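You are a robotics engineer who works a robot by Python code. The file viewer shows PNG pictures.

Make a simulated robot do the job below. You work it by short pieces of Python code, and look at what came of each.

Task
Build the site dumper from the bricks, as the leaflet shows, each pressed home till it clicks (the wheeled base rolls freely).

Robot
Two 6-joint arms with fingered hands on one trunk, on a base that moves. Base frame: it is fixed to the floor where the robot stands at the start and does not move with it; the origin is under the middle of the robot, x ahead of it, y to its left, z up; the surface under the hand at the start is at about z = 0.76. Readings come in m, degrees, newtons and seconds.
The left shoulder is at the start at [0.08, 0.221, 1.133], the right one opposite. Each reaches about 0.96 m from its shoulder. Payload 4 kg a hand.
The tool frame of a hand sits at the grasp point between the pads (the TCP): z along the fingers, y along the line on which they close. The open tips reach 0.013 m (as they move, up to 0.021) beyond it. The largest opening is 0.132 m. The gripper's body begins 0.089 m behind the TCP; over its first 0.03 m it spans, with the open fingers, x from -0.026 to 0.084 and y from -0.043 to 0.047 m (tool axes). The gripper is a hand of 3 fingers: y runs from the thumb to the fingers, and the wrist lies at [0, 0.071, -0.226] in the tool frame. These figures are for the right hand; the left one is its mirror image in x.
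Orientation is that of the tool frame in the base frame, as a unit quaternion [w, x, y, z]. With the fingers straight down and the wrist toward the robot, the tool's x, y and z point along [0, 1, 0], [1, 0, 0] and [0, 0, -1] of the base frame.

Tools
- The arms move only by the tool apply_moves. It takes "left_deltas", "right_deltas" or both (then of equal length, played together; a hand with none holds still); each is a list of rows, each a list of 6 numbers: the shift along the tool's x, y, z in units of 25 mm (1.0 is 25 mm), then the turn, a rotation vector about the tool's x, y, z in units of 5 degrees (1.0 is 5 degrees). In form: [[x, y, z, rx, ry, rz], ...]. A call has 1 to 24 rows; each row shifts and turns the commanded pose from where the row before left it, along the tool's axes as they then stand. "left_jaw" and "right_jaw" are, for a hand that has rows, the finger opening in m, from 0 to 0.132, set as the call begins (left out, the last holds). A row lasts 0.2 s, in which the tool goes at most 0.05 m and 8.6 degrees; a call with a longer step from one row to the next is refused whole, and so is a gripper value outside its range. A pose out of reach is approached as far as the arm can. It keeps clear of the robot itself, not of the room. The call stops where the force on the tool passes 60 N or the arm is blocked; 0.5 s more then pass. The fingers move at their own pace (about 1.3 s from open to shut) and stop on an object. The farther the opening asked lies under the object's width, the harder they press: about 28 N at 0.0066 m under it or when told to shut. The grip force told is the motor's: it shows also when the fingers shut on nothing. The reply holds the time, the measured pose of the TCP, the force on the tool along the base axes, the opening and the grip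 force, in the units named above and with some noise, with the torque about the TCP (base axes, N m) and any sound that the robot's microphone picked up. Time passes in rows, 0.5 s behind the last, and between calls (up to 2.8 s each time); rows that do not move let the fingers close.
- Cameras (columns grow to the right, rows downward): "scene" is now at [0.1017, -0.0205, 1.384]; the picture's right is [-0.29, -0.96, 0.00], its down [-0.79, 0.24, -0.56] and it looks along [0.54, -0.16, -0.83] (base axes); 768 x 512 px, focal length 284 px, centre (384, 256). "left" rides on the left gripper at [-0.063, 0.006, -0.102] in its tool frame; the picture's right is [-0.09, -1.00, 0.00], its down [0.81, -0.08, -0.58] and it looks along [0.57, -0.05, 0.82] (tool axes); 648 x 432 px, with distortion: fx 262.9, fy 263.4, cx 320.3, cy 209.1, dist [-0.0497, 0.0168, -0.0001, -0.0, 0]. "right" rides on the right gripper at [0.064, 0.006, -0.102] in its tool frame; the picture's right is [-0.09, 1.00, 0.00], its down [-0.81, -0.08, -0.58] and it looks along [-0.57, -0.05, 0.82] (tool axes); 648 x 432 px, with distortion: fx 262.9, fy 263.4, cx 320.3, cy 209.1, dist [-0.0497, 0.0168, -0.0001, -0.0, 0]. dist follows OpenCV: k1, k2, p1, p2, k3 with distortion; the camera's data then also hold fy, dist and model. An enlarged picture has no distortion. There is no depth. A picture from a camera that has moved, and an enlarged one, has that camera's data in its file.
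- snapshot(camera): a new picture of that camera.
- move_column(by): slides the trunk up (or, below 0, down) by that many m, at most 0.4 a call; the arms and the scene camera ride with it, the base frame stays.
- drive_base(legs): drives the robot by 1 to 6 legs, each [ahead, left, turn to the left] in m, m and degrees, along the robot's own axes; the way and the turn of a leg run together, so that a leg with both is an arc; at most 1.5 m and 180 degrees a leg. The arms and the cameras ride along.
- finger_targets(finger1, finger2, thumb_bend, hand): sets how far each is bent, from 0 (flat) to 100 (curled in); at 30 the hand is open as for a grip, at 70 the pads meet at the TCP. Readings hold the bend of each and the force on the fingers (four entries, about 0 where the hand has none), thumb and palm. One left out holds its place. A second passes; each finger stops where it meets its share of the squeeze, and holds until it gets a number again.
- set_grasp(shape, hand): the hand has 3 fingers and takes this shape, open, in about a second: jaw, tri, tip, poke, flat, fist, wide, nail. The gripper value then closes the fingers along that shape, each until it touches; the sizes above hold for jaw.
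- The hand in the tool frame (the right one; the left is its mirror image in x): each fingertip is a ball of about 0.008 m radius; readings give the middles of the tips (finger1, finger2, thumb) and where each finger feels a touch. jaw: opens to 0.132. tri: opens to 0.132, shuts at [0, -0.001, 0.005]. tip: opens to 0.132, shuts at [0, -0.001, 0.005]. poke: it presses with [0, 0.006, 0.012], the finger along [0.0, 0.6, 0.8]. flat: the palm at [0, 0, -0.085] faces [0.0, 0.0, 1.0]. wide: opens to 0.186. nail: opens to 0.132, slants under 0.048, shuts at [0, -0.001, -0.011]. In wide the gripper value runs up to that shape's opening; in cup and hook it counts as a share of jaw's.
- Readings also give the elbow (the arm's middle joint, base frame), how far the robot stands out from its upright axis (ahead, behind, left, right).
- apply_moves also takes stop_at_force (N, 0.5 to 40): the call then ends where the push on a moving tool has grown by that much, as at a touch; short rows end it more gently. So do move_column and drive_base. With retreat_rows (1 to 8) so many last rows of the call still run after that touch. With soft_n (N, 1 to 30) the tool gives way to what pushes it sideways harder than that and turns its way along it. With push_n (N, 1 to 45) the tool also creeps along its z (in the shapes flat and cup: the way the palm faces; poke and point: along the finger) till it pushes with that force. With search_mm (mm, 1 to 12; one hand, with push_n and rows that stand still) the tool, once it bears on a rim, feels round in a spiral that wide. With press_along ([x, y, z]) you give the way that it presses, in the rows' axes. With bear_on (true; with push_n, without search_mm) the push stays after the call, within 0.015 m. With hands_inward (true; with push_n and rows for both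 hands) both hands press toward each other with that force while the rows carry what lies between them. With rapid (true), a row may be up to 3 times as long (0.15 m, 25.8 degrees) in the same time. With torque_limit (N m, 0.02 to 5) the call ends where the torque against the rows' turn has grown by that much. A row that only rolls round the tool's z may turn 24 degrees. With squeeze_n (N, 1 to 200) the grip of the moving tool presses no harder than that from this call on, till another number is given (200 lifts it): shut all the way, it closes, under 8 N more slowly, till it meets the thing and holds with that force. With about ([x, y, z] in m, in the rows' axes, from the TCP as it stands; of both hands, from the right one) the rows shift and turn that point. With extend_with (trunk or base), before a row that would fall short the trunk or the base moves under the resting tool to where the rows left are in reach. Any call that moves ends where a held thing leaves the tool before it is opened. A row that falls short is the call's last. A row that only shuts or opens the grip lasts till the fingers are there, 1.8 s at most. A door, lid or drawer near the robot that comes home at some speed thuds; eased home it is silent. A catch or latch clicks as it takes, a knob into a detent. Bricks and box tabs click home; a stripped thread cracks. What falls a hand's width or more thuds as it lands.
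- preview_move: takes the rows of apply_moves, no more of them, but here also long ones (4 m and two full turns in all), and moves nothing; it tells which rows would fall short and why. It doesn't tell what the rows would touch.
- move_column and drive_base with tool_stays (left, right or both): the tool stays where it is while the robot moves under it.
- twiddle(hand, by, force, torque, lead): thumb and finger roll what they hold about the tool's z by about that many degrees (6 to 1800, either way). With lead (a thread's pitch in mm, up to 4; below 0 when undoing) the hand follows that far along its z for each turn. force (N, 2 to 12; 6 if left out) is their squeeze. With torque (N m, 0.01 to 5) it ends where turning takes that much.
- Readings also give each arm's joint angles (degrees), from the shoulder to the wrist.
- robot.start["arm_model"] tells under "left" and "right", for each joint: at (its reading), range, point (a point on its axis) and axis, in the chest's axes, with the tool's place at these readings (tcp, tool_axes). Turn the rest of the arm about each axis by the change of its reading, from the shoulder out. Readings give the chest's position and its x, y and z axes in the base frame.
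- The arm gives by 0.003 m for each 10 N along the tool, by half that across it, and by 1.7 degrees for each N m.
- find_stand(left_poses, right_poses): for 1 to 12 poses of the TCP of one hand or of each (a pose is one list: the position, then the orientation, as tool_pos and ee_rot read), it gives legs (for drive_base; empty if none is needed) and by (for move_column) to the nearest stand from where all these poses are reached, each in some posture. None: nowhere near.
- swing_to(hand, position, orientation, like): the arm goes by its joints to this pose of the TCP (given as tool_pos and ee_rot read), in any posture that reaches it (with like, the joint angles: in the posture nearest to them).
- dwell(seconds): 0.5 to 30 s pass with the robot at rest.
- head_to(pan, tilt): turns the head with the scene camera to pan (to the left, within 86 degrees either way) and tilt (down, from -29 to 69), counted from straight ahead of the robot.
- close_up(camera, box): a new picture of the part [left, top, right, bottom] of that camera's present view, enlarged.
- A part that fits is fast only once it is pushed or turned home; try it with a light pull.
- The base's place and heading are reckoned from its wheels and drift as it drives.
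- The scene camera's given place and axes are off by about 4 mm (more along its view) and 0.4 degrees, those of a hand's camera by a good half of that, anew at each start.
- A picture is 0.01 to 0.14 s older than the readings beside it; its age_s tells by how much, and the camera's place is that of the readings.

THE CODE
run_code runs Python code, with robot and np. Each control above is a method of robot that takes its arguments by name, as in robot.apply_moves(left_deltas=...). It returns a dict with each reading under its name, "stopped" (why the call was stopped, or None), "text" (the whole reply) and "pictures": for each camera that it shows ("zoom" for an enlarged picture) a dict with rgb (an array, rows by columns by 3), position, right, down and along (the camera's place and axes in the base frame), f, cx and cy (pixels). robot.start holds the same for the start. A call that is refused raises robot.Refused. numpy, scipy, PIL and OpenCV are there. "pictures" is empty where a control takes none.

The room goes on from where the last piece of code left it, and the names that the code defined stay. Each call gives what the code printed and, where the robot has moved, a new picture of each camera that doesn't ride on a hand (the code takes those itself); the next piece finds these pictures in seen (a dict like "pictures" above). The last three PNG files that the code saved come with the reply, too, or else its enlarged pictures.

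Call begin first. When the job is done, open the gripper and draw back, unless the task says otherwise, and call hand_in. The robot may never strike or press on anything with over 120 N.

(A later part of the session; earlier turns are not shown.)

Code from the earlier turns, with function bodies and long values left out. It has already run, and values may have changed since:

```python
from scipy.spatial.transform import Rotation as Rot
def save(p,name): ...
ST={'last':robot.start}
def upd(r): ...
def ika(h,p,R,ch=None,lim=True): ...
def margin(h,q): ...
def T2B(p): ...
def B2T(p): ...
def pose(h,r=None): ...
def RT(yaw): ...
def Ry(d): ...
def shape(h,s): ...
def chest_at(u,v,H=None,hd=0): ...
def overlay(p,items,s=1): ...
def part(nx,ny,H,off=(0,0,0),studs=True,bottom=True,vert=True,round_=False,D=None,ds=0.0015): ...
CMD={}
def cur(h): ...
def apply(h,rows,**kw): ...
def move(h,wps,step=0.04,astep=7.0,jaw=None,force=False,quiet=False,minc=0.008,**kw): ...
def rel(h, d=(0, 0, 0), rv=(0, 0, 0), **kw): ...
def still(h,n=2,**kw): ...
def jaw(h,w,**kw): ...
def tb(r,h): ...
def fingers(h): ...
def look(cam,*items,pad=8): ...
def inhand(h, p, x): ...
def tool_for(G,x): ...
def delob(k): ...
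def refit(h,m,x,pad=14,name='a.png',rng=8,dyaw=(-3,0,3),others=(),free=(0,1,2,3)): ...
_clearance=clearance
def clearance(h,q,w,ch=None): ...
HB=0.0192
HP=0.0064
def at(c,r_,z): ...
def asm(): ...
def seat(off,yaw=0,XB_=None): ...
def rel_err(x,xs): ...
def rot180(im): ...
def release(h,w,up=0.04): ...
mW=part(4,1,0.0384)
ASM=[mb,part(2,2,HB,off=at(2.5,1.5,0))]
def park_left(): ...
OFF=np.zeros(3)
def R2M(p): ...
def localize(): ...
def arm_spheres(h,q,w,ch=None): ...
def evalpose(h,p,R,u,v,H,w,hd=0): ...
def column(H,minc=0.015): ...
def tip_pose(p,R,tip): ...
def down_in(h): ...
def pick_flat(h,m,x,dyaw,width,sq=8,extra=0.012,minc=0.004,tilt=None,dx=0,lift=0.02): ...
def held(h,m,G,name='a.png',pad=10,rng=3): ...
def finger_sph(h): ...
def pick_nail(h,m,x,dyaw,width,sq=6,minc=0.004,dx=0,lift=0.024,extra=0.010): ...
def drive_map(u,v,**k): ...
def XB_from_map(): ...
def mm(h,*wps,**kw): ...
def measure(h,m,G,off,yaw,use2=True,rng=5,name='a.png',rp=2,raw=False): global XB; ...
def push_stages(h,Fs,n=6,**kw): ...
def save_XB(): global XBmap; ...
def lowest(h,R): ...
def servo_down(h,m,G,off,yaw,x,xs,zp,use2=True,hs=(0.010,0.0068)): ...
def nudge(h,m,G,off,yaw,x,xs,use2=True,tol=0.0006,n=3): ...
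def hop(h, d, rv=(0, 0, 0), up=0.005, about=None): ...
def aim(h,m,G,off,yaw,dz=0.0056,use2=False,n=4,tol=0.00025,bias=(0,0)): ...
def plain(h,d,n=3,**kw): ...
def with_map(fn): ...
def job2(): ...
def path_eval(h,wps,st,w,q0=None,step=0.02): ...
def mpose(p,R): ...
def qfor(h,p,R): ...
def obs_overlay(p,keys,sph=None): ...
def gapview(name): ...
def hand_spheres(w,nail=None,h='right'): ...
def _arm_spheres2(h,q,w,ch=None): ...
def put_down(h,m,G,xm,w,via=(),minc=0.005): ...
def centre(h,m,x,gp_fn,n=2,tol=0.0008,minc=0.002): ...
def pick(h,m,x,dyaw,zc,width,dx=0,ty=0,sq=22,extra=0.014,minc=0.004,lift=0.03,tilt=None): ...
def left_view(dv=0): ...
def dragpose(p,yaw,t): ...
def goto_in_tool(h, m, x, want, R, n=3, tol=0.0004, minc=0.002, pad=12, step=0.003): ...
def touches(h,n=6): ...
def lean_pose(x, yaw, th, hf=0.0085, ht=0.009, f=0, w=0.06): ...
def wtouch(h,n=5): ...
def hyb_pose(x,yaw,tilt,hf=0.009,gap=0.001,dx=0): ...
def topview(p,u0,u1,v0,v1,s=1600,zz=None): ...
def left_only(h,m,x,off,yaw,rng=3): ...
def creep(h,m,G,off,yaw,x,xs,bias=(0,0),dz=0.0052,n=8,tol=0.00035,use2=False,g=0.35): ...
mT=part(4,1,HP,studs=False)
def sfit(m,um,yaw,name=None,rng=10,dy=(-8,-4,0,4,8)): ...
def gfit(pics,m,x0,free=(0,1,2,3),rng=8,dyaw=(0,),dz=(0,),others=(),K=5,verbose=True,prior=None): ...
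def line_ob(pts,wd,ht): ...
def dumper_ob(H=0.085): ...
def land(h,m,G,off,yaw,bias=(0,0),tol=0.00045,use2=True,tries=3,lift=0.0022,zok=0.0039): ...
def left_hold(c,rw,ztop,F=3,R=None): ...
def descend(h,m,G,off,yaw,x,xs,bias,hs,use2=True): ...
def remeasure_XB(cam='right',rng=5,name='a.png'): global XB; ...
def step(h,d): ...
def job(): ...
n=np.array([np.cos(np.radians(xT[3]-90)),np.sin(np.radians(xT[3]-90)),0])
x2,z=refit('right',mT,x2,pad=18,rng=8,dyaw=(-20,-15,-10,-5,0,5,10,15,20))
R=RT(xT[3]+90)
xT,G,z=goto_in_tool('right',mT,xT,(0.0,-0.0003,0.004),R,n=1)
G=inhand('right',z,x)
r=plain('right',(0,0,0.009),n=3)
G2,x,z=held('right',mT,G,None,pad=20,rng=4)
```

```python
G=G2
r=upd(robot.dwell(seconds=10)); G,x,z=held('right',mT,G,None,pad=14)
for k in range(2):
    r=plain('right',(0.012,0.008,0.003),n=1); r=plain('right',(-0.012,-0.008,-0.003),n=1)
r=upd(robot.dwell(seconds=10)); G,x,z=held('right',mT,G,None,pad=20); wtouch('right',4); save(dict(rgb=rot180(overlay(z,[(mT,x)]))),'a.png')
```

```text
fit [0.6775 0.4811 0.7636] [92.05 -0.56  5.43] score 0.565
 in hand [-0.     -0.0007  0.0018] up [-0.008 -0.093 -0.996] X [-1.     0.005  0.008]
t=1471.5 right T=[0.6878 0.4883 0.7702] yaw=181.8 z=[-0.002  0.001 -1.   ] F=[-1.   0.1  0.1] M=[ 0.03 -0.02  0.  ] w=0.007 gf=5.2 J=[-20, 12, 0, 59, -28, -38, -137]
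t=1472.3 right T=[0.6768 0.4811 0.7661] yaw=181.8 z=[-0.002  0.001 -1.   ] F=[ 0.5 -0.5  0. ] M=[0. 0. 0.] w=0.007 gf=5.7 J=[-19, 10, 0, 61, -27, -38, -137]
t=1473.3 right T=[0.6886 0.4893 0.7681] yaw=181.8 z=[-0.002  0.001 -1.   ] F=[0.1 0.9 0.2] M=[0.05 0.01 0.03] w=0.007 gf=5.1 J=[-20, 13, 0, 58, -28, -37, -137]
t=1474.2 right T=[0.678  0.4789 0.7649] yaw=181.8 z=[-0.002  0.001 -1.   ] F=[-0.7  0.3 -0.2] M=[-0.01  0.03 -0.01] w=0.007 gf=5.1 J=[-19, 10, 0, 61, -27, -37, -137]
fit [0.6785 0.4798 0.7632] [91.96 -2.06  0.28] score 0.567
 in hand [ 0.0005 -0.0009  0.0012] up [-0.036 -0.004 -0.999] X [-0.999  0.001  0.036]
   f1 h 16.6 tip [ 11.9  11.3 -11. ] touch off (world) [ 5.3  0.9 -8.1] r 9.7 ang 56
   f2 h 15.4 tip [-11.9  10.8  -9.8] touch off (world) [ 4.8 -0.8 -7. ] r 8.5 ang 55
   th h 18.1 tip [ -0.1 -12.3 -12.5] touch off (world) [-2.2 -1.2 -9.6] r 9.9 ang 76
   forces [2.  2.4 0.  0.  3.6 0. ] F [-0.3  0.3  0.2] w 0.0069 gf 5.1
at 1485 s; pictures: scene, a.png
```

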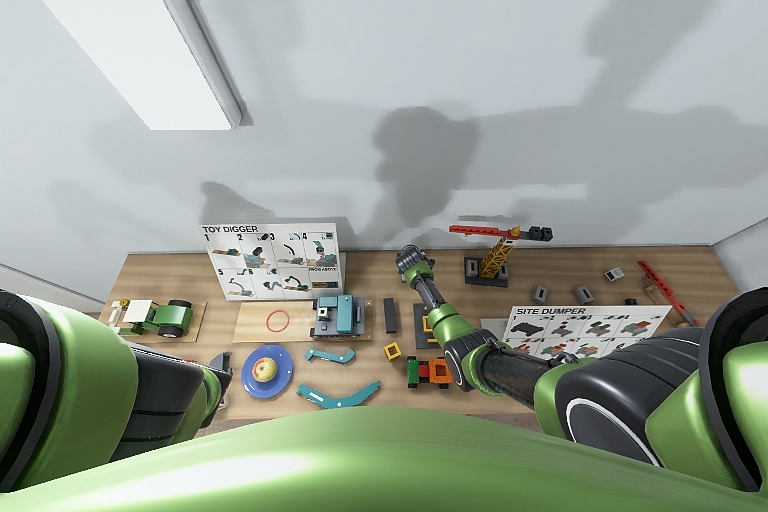

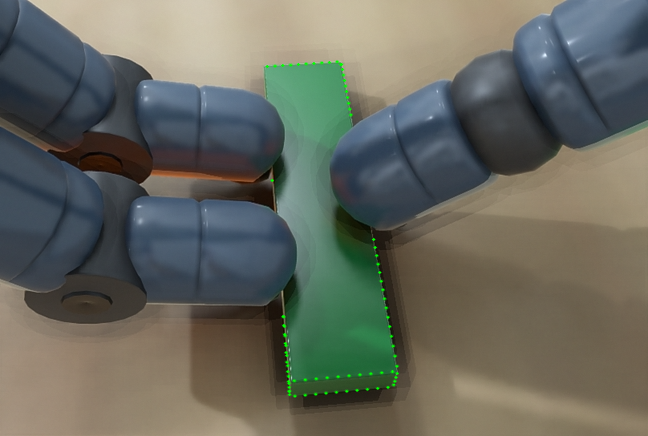

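```python
def two_eval(pr,Rr,wr,pl,Rl,st):
    ch=chest_at(*st); a=[q for q in ika('right',T2B(pr),Rr,ch) if q[5]<0]; b=[q for q in ika('left',T2B(pl),Rl,ch) if q[5]<0]
    if not a or not b: return None
    A,_=arm_spheres('right',a[0],wr,ch); B,_=arm_spheres('left',b[0],0.13,ch)
    d=(np.linalg.norm(A[:,None,:3]-B[None,:,:3],axis=2)-A[:,None,3]-B[None,:,3]).min()
    return round(margin('right',a[0])),round(margin('left',b[0])),round(float(d),3),np.round(a[0]).astype(int).tolist(),np.round(b[0]).astype(int).tolist(),_clearance('right',a[0],wr,ch)[0],_clearance('left',b[0],0.13,ch)[0]
def job():
    for st in ((-0.15,0.315,1.5),(-0.15,0.40,1.53),(-0.15,0.48,1.55),(-0.18,0.48,1.52),(-0.18,0.55,1.53)):
        for dv in (0.04,0.08):
            print(st,dv,two_eval((0.363,0.37,0.817),RT(89),0.01,(0.29,0.48+dv,0.86),RT(215)@Ry(25),st), evalpose('right',(0.363,0.37,0.87),RT(89),*st,0.01)[0])
o=OFF.copy(); OFF[:]=0; delob('dumper')
try: job()
finally: OFF[:]=o; dumper_ob()
```

```text
(-0.15, 0.315, 1.5) 0.04 (11, 33, 0.053, [-39, 45, 0, 13, -30, -86, -41], [5, -19, 0, 104, -4, -39, -139], ('mast1', (0.031, 'hand')), ('boom', (0.075, 'hand'))) 11
(-0.15, 0.315, 1.5) 0.08 (11, 19, 0.081, [-39, 45, 0, 13, -30, -86, -41], [14, -18, 0, 103, 6, -39, -153], ('mast1', (0.031, 'hand')), ('boom', (0.073, 'hand'))) 11
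(-0.15, 0.4, 1.53) 0.04 (26, 49, 0.053, [-31, 29, 0, 37, -33, -89, -50], [-14, -17, 0, 97, -26, -39, -107], ('mast1', (0.031, 'hand')), ('boom', (0.075, 'hand'))) 14
(-0.15, 0.4, 1.53) 0.08 (26, 48, 0.081, [-31, 29, 0, 37, -33, -89, -50], [-5, -18, 0, 98, -17, -36, -121], ('mast1', (0.031, 'hand')), ('boom', (0.073, 'hand'))) 14
(-0.15, 0.48, 1.55) 0.04 (29, 54, 0.053, [-23, 22, 0, 44, -36, -86, -57], [-30, -12, 0, 89, -39, -45, -86], ('mast1', (0.031, 'hand')), ('boom', (0.075, 'hand'))) 20
(-0.15, 0.48, 1.55) 0.08 (29, 52, 0.081, [-23, 22, 0, 44, -36, -86, -57], [-23, -14, 0, 91, -34, -41, -94], ('mast1', (0.031, 'hand')), ('boom', (0.073, 'hand'))) 20
(-0.18, 0.48, 1.52) 0.04 (27, 55, 0.053, [-21, 25, 0, 45, -36, -88, -60], [-27, -9, 0, 92, -34, -48, -93], ('mast1', (0.031, 'hand')), ('boom', (0.075, 'hand'))) 17
(-0.18, 0.48, 1.52) 0.08 (27, 53, 0.081, [-21, 25, 0, 45, -36, -88, -60], [-20, -11, 0, 94, -29, -44, -101], ('mast1', (0.031, 'hand')), ('boom', (0.073, 'hand'))) 17
(-0.18, 0.55, 1.53) 0.04 (31, 62, 0.054, [-13, 21, 0, 49, -39, -84, -66], [-37, -3, 0, 84, -40, -53, -82], ('mast1', (0.031, 'hand')), ('boom', (0.075, 'hand'))) 22
(-0.18, 0.55, 1.53) 0.08 (31, 59, 0.081, [-13, 21, 0, 49, -39, -84, -66], [-32, -6, 0, 88, -37, -50, -87], ('mast1', (0.031, 'hand')), ('boom', (0.073, 'hand'))) 22
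at 1485 s; pictures: none, as the robot has not moved
```

```python
r=rel('right',(0,0,0.02),step=0.005)
r=mm('right',(0.70,0.37,0.80,130),step=0.006,astep=3)
G,x,z=held('right',mT,G,None,pad=14)
r=mm('right',(0.69,0.36,0.815,105),step=0.006,astep=3)
G,x,z=held('right',mT,G,None,pad=14)
delob('dumper')
r=drive_map(-0.02,0.455,minc=0.008)
G,x,z=held('right',mT,G,'a.png',pad=14); tb(r,'right')
```

```text
t=1487.0 right T=[0.676  0.4793 0.7855] yaw=181.8 z=[-0.002  0.001 -1.   ] F=[-0.8  0.6  0.7] M=[-0.    0.01 -0.03] w=0.0068 gf=4.2 J=[-19, 9, 0, 67, -25, -41, -140]
t=1490.5 right T=[0.6574 0.4885 0.8026] yaw=138.6 z=[ 0.001 -0.002 -1.   ] F=[-0.1  0.1  0.2] M=[-0.04  0.01  0.03] w=0.0068 gf=5.4 J=[-26, 12, 0, 65, -41, -71, -92]
fit [0.66   0.4863 0.7995] [48.66  0.35 -0.61] score 0.611
 in hand [-0.0006 -0.0015  0.003 ] up [ 0.013  0.002 -1.   ] X [-1.     0.    -0.013]
t=1492.8 right T=[0.6485 0.4742 0.8163] yaw=113.7 z=[ 0.002 -0.006 -1.   ] F=[-0.1 -0.4  0.7] M=[ 0.   -0.01 -0.01] w=0.0068 gf=4.5 J=[-26, 15, 0, 64, -40, -88, -75]
fit [0.6497 0.4729 0.813 ] [23.95 -0.41 -0.77] score 0.589
 in hand [-0.0006 -0.0014  0.0029] up [ 0.009  0.007 -1.   ] X [-1.     0.003 -0.009]
stand (array([-0.0644,  0.4659]), 8.5) None
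localize [31.48 83.06  8.69] inliers 97 of 196
 map stand [-0.0183  0.4569]
fit [0.4583 0.45   0.8145] [23.94  1.49  0.1 ] score 0.602
 in hand [-0.0005 -0.0012  0.0028] up [ 0.009 -0.031 -0.999] X [-1.     0.001 -0.009]
t=1494.9 right T=[0.457  0.4506 0.8173] yaw=113.9 z=[ 0.003 -0.003 -1.   ] F=[ 0.6 -0.2  0. ] M=[0.01 0.01 0.  ] w=0.0068 gf=5.3 J=[-26, 15, 0, 64, -40, -88, -75]
at 1495 s; pictures: scene, a.png
```

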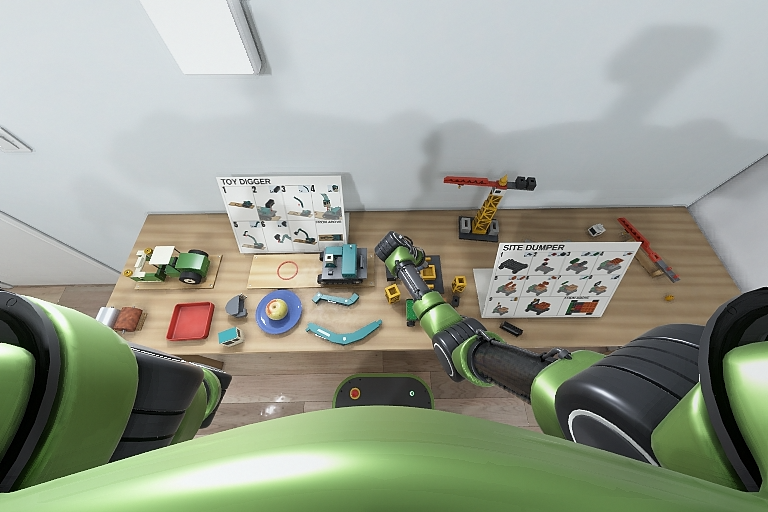

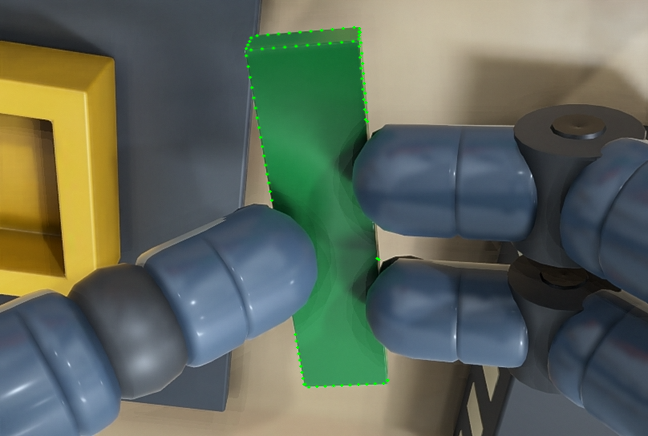

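```python
r=column(1.54,minc=0.008)
r=mm('right',(0.50,0.35,0.857,92),step=0.006,astep=3)
r=drive_map(-0.16,0.48,minc=0.008)
G,x,z=held('right',mT,G,None,pad=14)
XB=XB_from_map(); oN=at(0,1.5,HB); yN=90; mN=mT
xs=seat(oN,yN); tp,tR=tool_for(G,xs); print(xs,x)
r=move('right',[(tp+[0,0,0.032],tR)],step=0.005,astep=2); r=still('right')
r=left_view(0.04); r=still('left')
G,x,xs,zp=measure('right',mN,G,oN,yN,rng=8)
```

```text
chest 1.5393 None
t=1497.7 right T=[0.4652 0.4389 0.8576] yaw=101.0 z=[-0.001 -0.002 -1.   ] F=[ 0.2 -1.1  0.1] M=[ 0.03 -0.03 -0.01] w=0.0068 gf=5.1 J=[-23, 17, 0, 61, -37, -94, -67]
stand (array([-0.212 ,  0.4653]), 8.8) None
localize [34.34 84.72  8.91] inliers 119 of 212
 map stand [-0.1653  0.4796]
fit [0.3188 0.4387 0.8563] [11.35  6.36  1.44] score 0.570
 in hand [-0.0001 -0.0012  0.0019] up [ 0.    -0.114 -0.994] X [-1.     0.004 -0.001]
[0.3282 0.4391 0.8108 7.8322 0.     0.    ] [ 0.3188  0.4387  0.8563 11.352   6.3594  1.4433]
t=1501.3 right T=[0.3287 0.4404 0.8451] yaw=97.6 z=[ 0.016 -0.115 -0.993] F=[1.  0.6 0. ] M=[-0.03  0.03  0.  ] w=0.0075 gf=5.3 J=[-25, 24, 0, 47, -41, -94, -58]
t=1507.2 left T=[0.2321 0.5739 0.8613] yaw=223.8 z=[ 0.296 -0.303 -0.906] F=[ 0.6  0.6 -0.1] M=[-0.01 -0.   -0.01] w=0.1316 gf=0.0 J=[-29, -11, 0, 91, -37, -47, -89]
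fit [0.3376 0.3823 0.7919] [277.58  -0.02  -0.1 ] score 0.515
 one view : d mm [-2.29  0.7  31.85] rot [-6.56 -0.1  -0.16] score 0.609
fit [0.341  0.3814 0.7905] [277.82  -0.19   0.48] score 0.500
 two views: d mm [-2.07  0.7  31.39] rot [-5.36 -0.4  -0.07]
at 1508 s; pictures: scene, a.png
```

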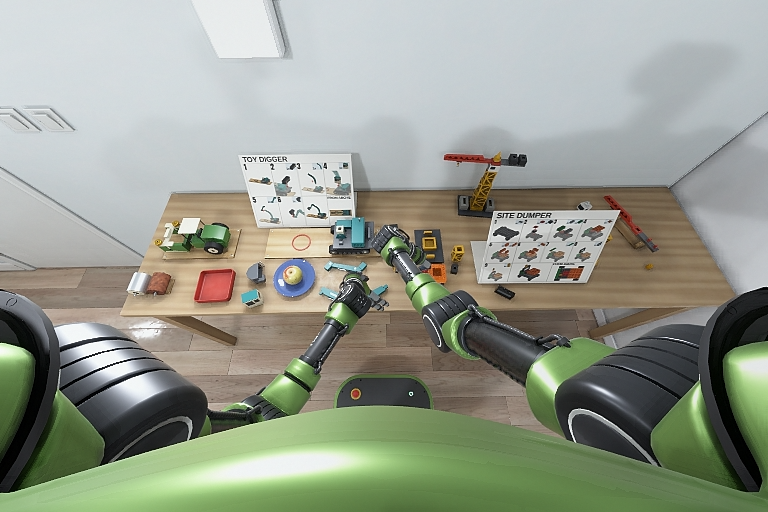

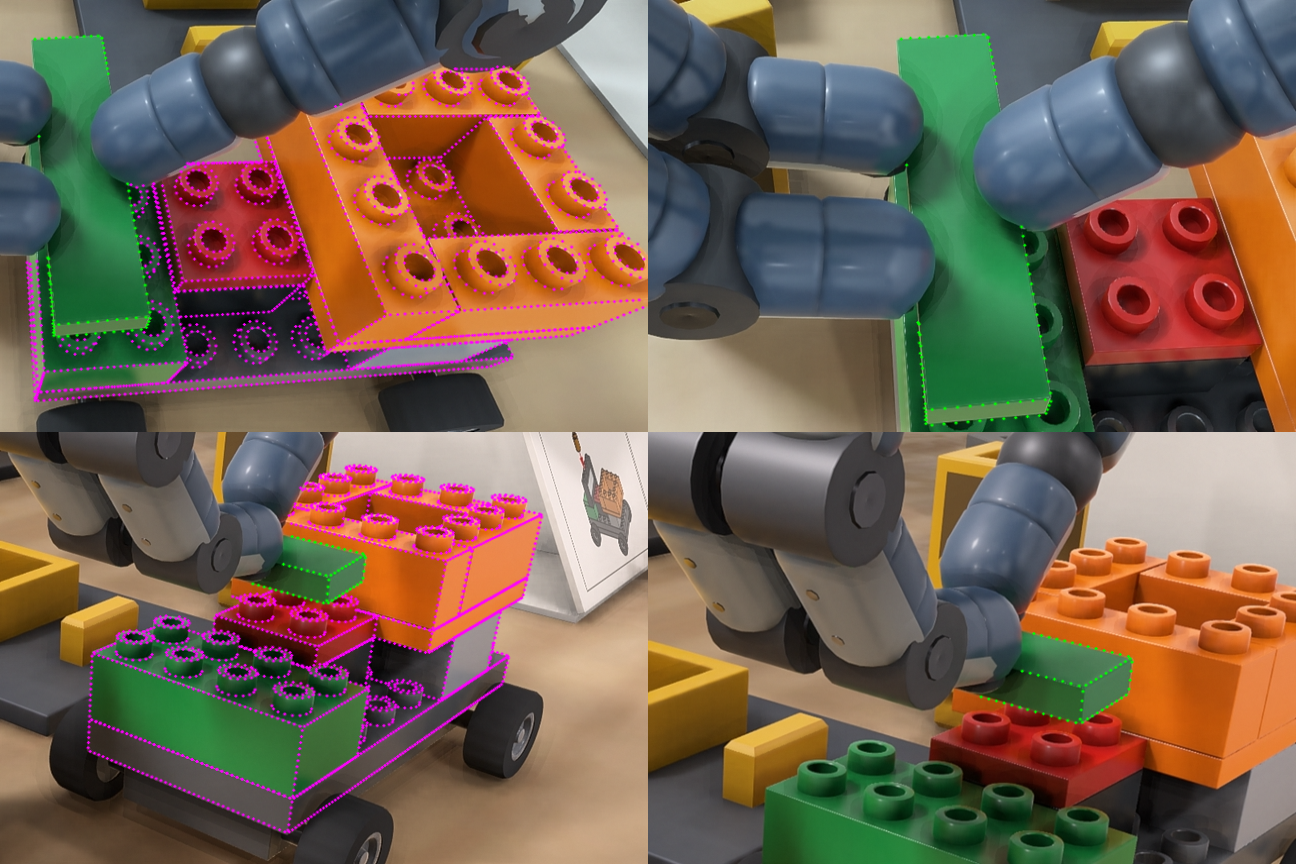

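```python
d,rv=rel_err(x,xs); p,R=cur('right'); D=Rot.from_rotvec(np.radians(T2B(-rv))).as_matrix(); p2=p+T2B(np.r_[-d[:2],0.018-d[2]])+(D-np.eye(3))@(-R@G[0])
r=move('right',[(p2,D@R)],step=0.003,astep=1.2,minc=0.003); r=still('right',2)
G,x,xs,zp=measure('right',mN,G,oN,yN,rng=4,name=None)
G,x,xs=descend('right',mN,G,oN,yN,x,xs,np.array([0,0]),(0.011,0.0062))
```

```text
t=1509.3 right T=[0.3295 0.4391 0.8309] yaw=97.7 z=[ 0.008 -0.017 -1.   ] F=[ 0.1 -0.4  0.1] M=[0.03 0.01 0.02] w=0.0067 gf=5.3 J=[-23, 22, 0, 48, -37, -90, -59]
fit [0.3366 0.381  0.7925] [277.53  -0.16  -0.14] score 0.507
 one view : d mm [-0.4  -0.21 19.11] rot [-0.84  1.07 -0.27] score 0.630
fit [0.3407 0.3818 0.7907] [277.91  -0.02   0.39] score 0.481
 two views: d mm [ 0.04 -0.17 18.08] rot [ 0.58 -0.07 -0.1 ]
fit [0.3366 0.3819 0.7924] [277.61   0.03  -0.11] score 0.493
 one view : d mm [ 1.29 -0.06 10.41] rot [-2.11 -0.16  0.01] score 0.584
fit [0.3407 0.3818 0.7906] [277.9   -0.05   0.55] score 0.474
 two views: d mm [ 0.79  0.37 11.13] rot [1.83 0.51 0.03]
fit [0.3367 0.3812 0.791 ] [277.68   0.01  -0.12] score 0.484
 one view : d mm [-1.14 -0.51  5.45] rot [ 0.46  0.39 -0.29] score 0.625
fit [0.3405 0.3822 0.7908] [277.95   0.01   0.56] score 0.473
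 two views: d mm [-1.12 -0.53  5.26] rot [ 0.58 -0.18 -0.23]
at 1514 s; pictures: scene, a.png
```

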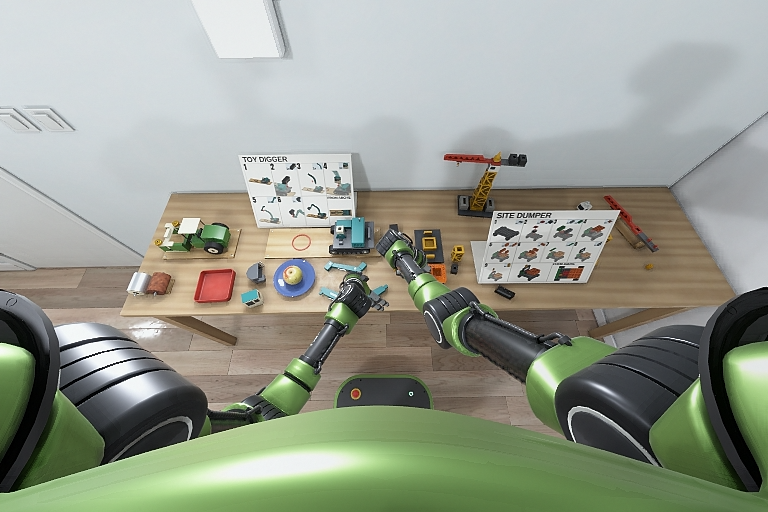

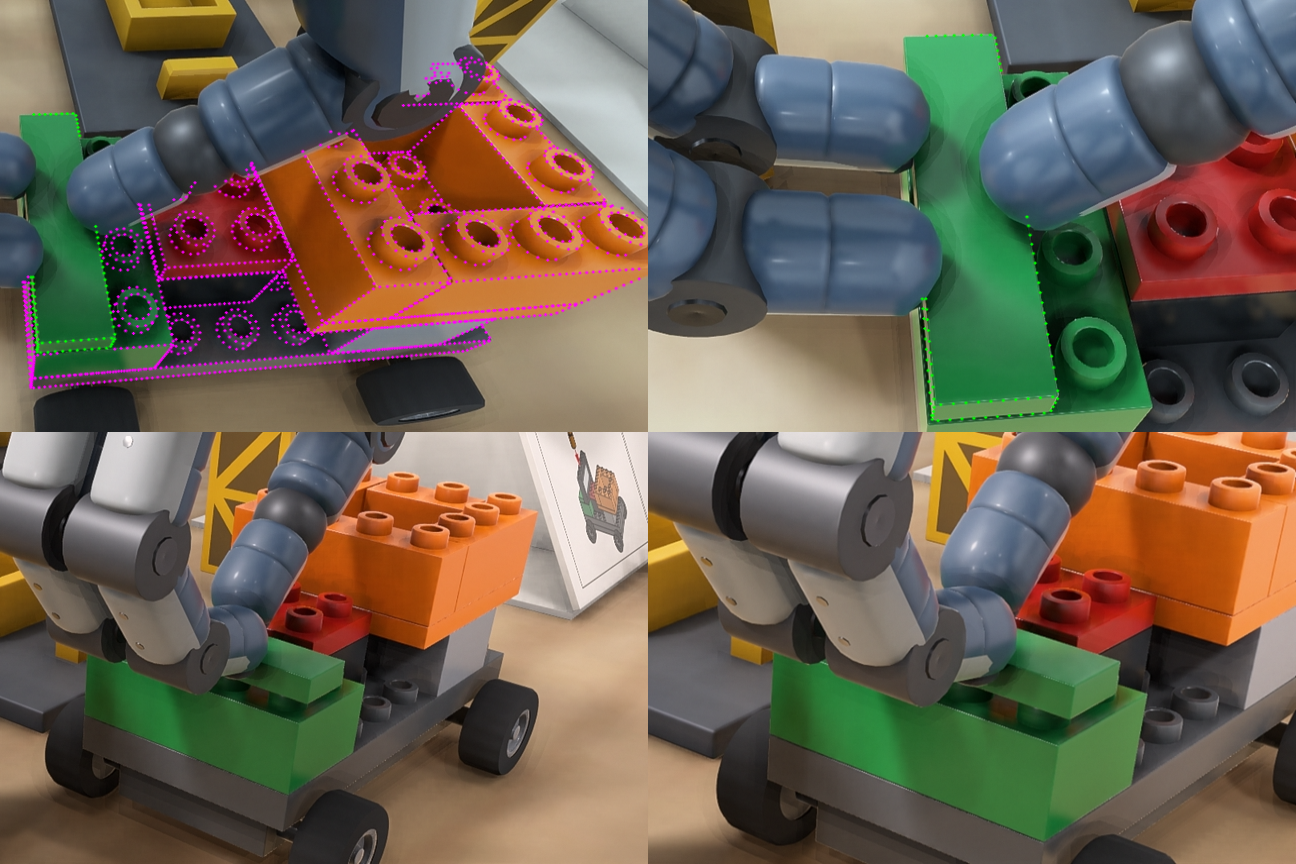

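```python
G,x,xs=creep('right',mN,G,oN,yN,x,xs,dz=0.0049,use2=True,tol=0.0004,n=10)
d,rv=rel_err(x,xs)
if np.abs(d[:2]).max()<0.0006:
    r=plain('right',(0,0,-(d[2]-0.0026)),n=4)
G,x,xs,zp=measure('right',mN,G,oN,yN,rng=3,raw=True)
```

```text
fit [0.3384 0.3825 0.7926] [277.46   0.02  -0.11] score 0.498
 one view : d mm [-0.79 -0.14  6.64] rot [-2.74  0.75 -0.53] score 0.623
fit [0.3405 0.3822 0.7908] [277.93  -0.02   0.58] score 0.467
 two views: d mm [-0.36 -0.01  5.59] rot [ 0.57 -0.27 -0.11]
t=1515.4 right T=[0.3302 0.4387 0.8175] yaw=97.4 z=[ 0.02  -0.055 -0.998] F=[-0.  -0.2  1.9] M=[ 0.02  0.02 -0.02] w=0.0063 gf=5.3 J=[-24, 25, 0, 40, -39, -87, -55]
fit [0.3377 0.3813 0.7925] [277.64  -0.09  -0.13] score 0.491
 one view : d mm [-0.03  0.07  3.56] rot [ 0.35  0.5  -0.06] score 0.603
fit [0.3405 0.3817 0.7908] [277.96  -0.01   0.57] score 0.472
 two views: d mm [-0.15  0.09  3.57] rot [ 0.77  0.22 -0.03]
at 1515 s; pictures: scene, a.png
```

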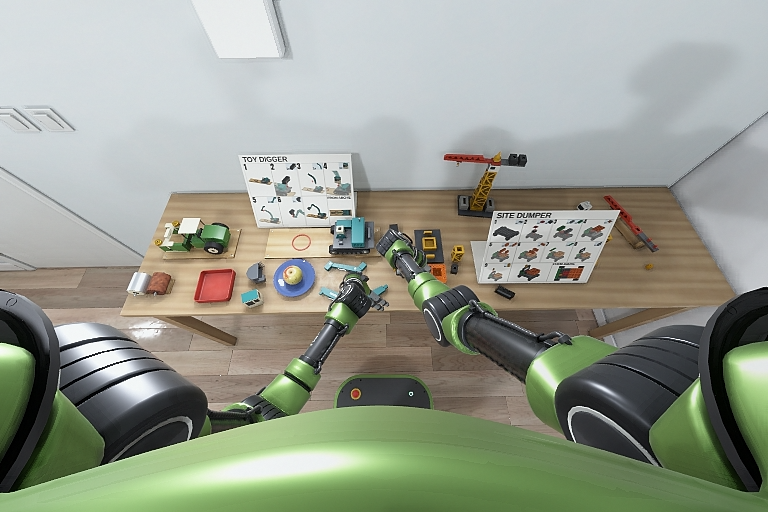

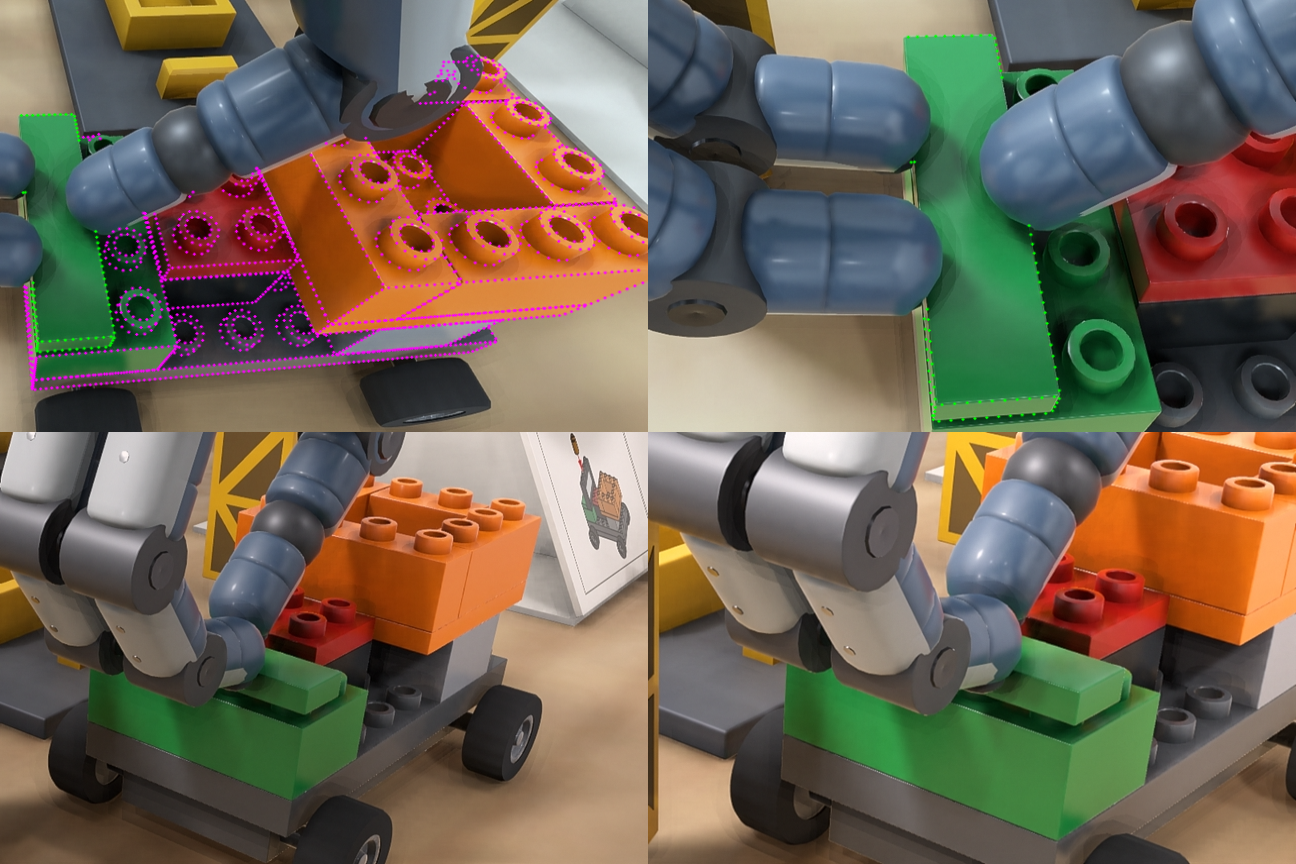

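```python
def pitch_left():
    A=asm(); zb=look('left',(A,XB),pad=6); xb=gfit([zb],A,XB+ST.get('d2',np.zeros(6)),free=range(6),rng=3,K=2,verbose=False); return xb
def press_limited(h,m,G,off,yaw,n=10,fmax=18,dz=0.001,full=True):
    for k in range(n):
        p,R=cur(h); dd=np.array([0,0,-dz]); r=upd(robot.apply_moves(**{h+'_deltas':[list(map(float,np.r_[R.T@dd/0.025,0,0,0])),[0]*6,[0]*6,[0]*6]})); CMD[h]=(p+dd,R)
        F=r[h+'_mean force'][2]; ck='click' in r['text']
        xb=pitch_left(); print(k,'F %.1f'%F,'T',B2T(pose(h)[0]),'w',r[h+'_grip_width'],'model',np.round(xb,4)[:3],np.round(xb[3:],2),'CLICK' if ck else '')
        if ck or F>fmax or abs(xb[5]-0.5)>1.2 or abs(xb[4])>1.2: break
    return r
r=press_limited('right',mN,G,oN,yN,n=6,fmax=9); wtouch('right',2)
G,x,xs,zp=measure('right',mN,G,oN,yN,rng=3,raw=True)
```

```text
0 F 4.2 T [0.3302 0.4392 0.8171] w 0.0063 model [0.3409 0.3815 0.7906] [277.93   0.02   0.48] 
1 F 5.0 T [0.3289 0.4375 0.8157] w 0.0064 model [0.3409 0.3808 0.7906] [277.92   0.02   0.48] 
2 F 7.0 T [0.3299 0.4393 0.8156] w 0.0069 model [0.3404 0.3823 0.7908] [277.88  -0.03   0.53] 
3 F 9.4 T [0.3296 0.4418 0.8154] w 0.007 model [0.3403 0.3835 0.7909] [277.93  -0.01   0.56] 
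   f1 h 65.2 tip [ 12.1  10.6 -10.2] touch off (world) [ 3.2 -4.4 -5.7] r 7.8 ang 46
   f2 h 66.5 tip [-11.9  10.4 -11.1] touch off (world) [-1.2 -6.1 -6.7] r 9.1 ang 47
   th h 69.6 tip [  0.5 -11.6 -13.2] touch off (world) [ -0.8   0.8 -10. ] r 10.1 ang 84
   forces [4.4 4.4 0.  0.  8.2 0. ] F [-1.1  0.1  9.8] w 0.007 gf 4.9
fit [0.3374 0.3825 0.7924] [277.62   0.01  -0.12] score 0.491
 one view : d mm [ 0.34 -0.3   2.3 ] rot [-3.56 -0.67  0.06] score 0.591
fit [0.3403 0.3835 0.7908] [277.95   0.04   0.59] score 0.471
 two views: d mm [-0.13  0.08  2.87] rot [ 0.01 -0.08  0.08]
at 1520 s; pictures: scene, a.png
```

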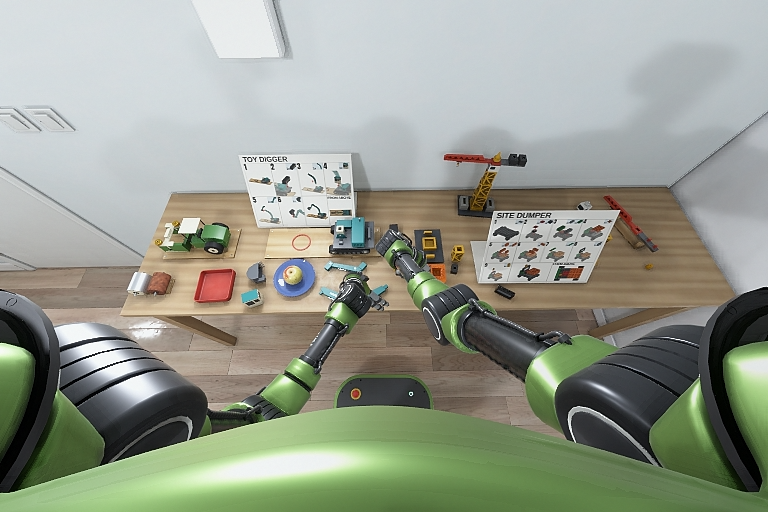

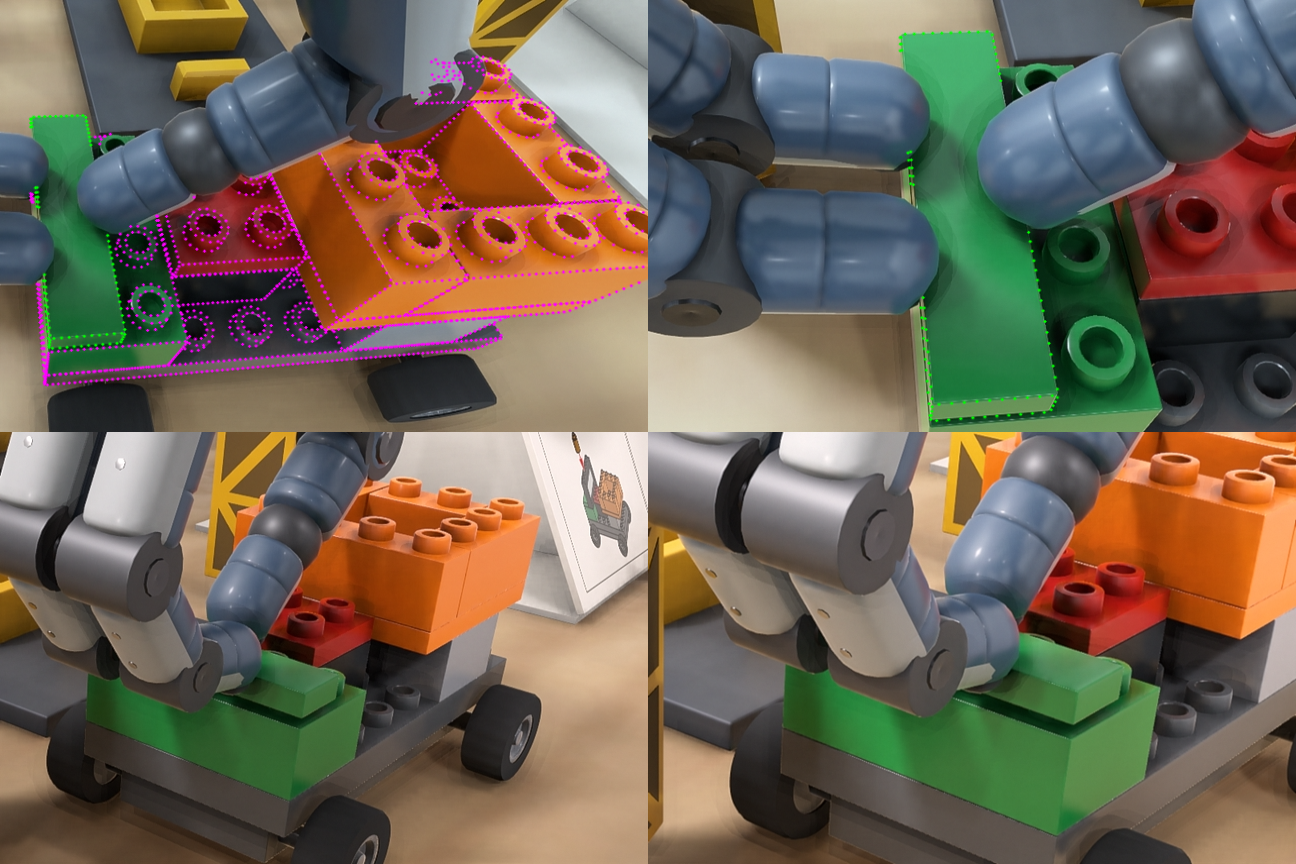

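```python
r=press_limited('right',mN,G,oN,yN,n=8,fmax=19); wtouch('right',2)
G,x,xs,zp=measure('right',mN,G,oN,yN,rng=3,raw=True)
```

```text
0 F 9.7 T [0.3295 0.4419 0.8151] w 0.0071 model [0.3403 0.3834 0.7908] [277.84  -0.01   0.57] 
1 F 9.3 T [0.3288 0.4409 0.8123] w 0.0071 model [0.3402 0.3834 0.7908] [277.81  -0.03   0.56] 
2 F 10.2 T [0.3302 0.4394 0.8126] w 0.0077 model [0.3409 0.3812 0.7918] [277.71  -1.55   0.21] CLICK
   f1 h 62.5 tip [ 12.1  10.6 -10.2] touch off (world) [ 0.3 -4.8 -5.7] r 7.4 ang 50
   f2 h 63.8 tip [-11.9  10.4 -11.1] touch off (world) [-0.9 -5.4 -5.8] r 8.0 ang 47
   th h 66.9 tip [  0.5 -11.6 -13.2] touch off (world) [-1.9  1.3 -9.7] r 10.0 ang 77
   forces [ 5.2  4.4  0.   0.1 10.   0.1] F [-1.  -0.2 10.2] w 0.0077 gf 4.9
fit [0.3376 0.3814 0.7943] [277.3   -1.62  -0.33] score 0.494
 one view : d mm [ 0.23 -0.15 -0.13] rot [-1.53 -0.06 -0.05] score 0.592
fit [0.3406 0.3818 0.792 ] [277.72  -1.49   0.29] score 0.462
 two views: d mm [-0.01  0.01 -0.02] rot [ 0.23 -0.19 -0.04]
at 1523 s; pictures: scene, a.png
```

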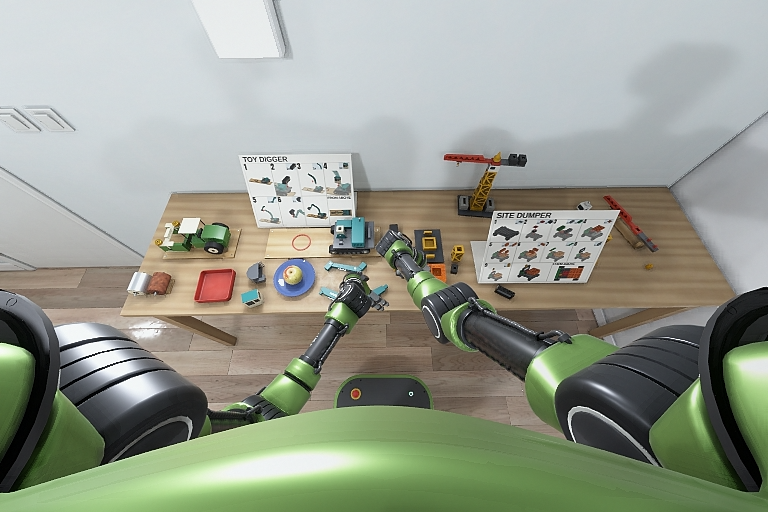

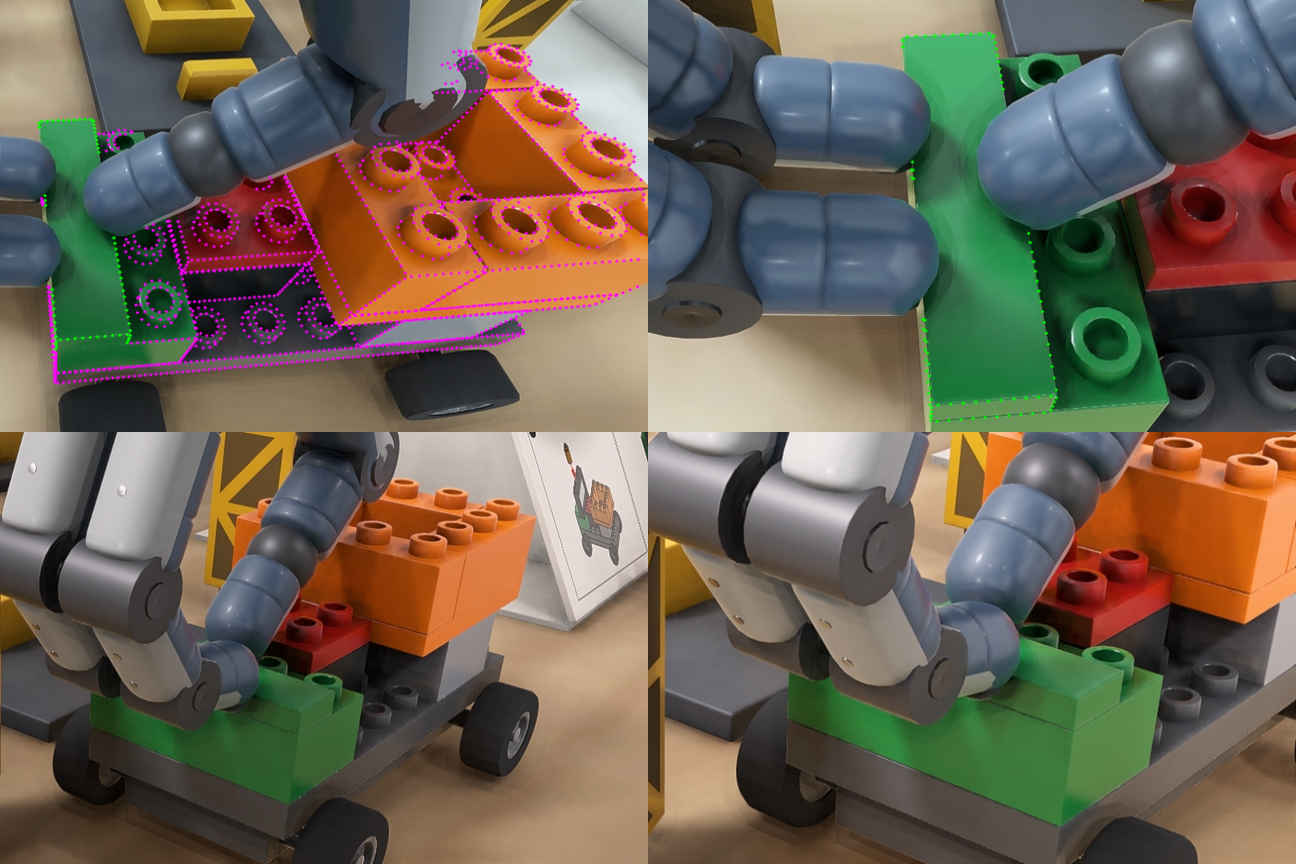

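```python
for k in range(4):
    r=step('right',(0,0,0.0009)); print(r['right_contact_force'])
    if r['right_contact_force'][2]<2.5: break
r=release('right',0.016,0.06)
ASM.append(part(1,4,HP,off=oN,studs=False)); remeasure_XB(name='b.png')
r=shape('right','jaw'); ST['nail']=False
r=park_left(); dumper_ob()
r=mm('right',(0.36,0.33,0.93,110),(0.36,0.25,0.98,150),step=0.03)
print(mW.keys(), np.round(mW['P'].min(0),4), np.round(mW['P'].max(0),4))
r=drive_map(-0.15,0.20)
xWm,i1=sfit(mW,(0.305,0.029),60,name='a.png')
```

```text
[-0.6, -0.1, 10.5]
[-0.8, -0.3, 8.0]
[-1.0, 0.4, 6.2]
[1.3, 0.1, 3.2]
t=1525.8 right T=[0.3289 0.4402 0.8113] yaw=97.5 z=[ 0.019 -0.053 -0.998] F=[1.4 0.1 1. ] M=[0.04 0.01 0.  ] w=0.0068 gf=5.0 J=[-24, 26, 0, 38, -39, -86, -54]
t=1530.2 right T=[0.3305 0.4398 0.872 ] yaw=97.5 z=[ 0.02  -0.055 -0.998] F=[0.6 0.3 0.3] M=[ 0.02 -0.02  0.  ] w=0.0158 gf=0.1 J=[-24, 20, 0, 59, -39, -98, -64]
fit [0.336  0.3856 0.7918] [277.47  -0.02  -0.14] score 0.535
XBmap [  0.3637   0.316    0.7918 268.5543   0.       0.    ]
t=1537.5 left T=[-0.1367  1.1409  1.2185] yaw=291.1 z=[ 0.068  0.035 -0.997] F=[ 0.6 -0.   0. ] M=[ 0.02 -0.02  0.01] w=0.1316 gf=0.0 J=[76, 16, 0, 128, -14, -105, -160]
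t=1540.2 right T=[0.3437 0.3204 0.9785] yaw=158.9 z=[-0.001 -0.001 -1.   ] F=[ 0.5  0.8 -0.8] M=[-0.02  0.02 -0.03] w=0.1322 gf=0.1 J=[-4, 1, 0, 102, -22, -70, -145]
dict_keys(['P', 'T', 'K', 'box', 'cyl']) [-0.0318 -0.0078  0.    ] [0.0318 0.0078 0.0429]
stand (array([-0.1545,  0.2004]), 9.3) None
localize [35.57 87.84  9.05] inliers 130 of 186
 map stand [-0.1505  0.2076]
fit [0.3264 0.0937 0.7595] [68.71  0.    0.  ] score 0.584
 map [ 0.3077  0.0265  0.7595 59.6634]
at 1543 s; pictures: scene, b.png, a.png
```

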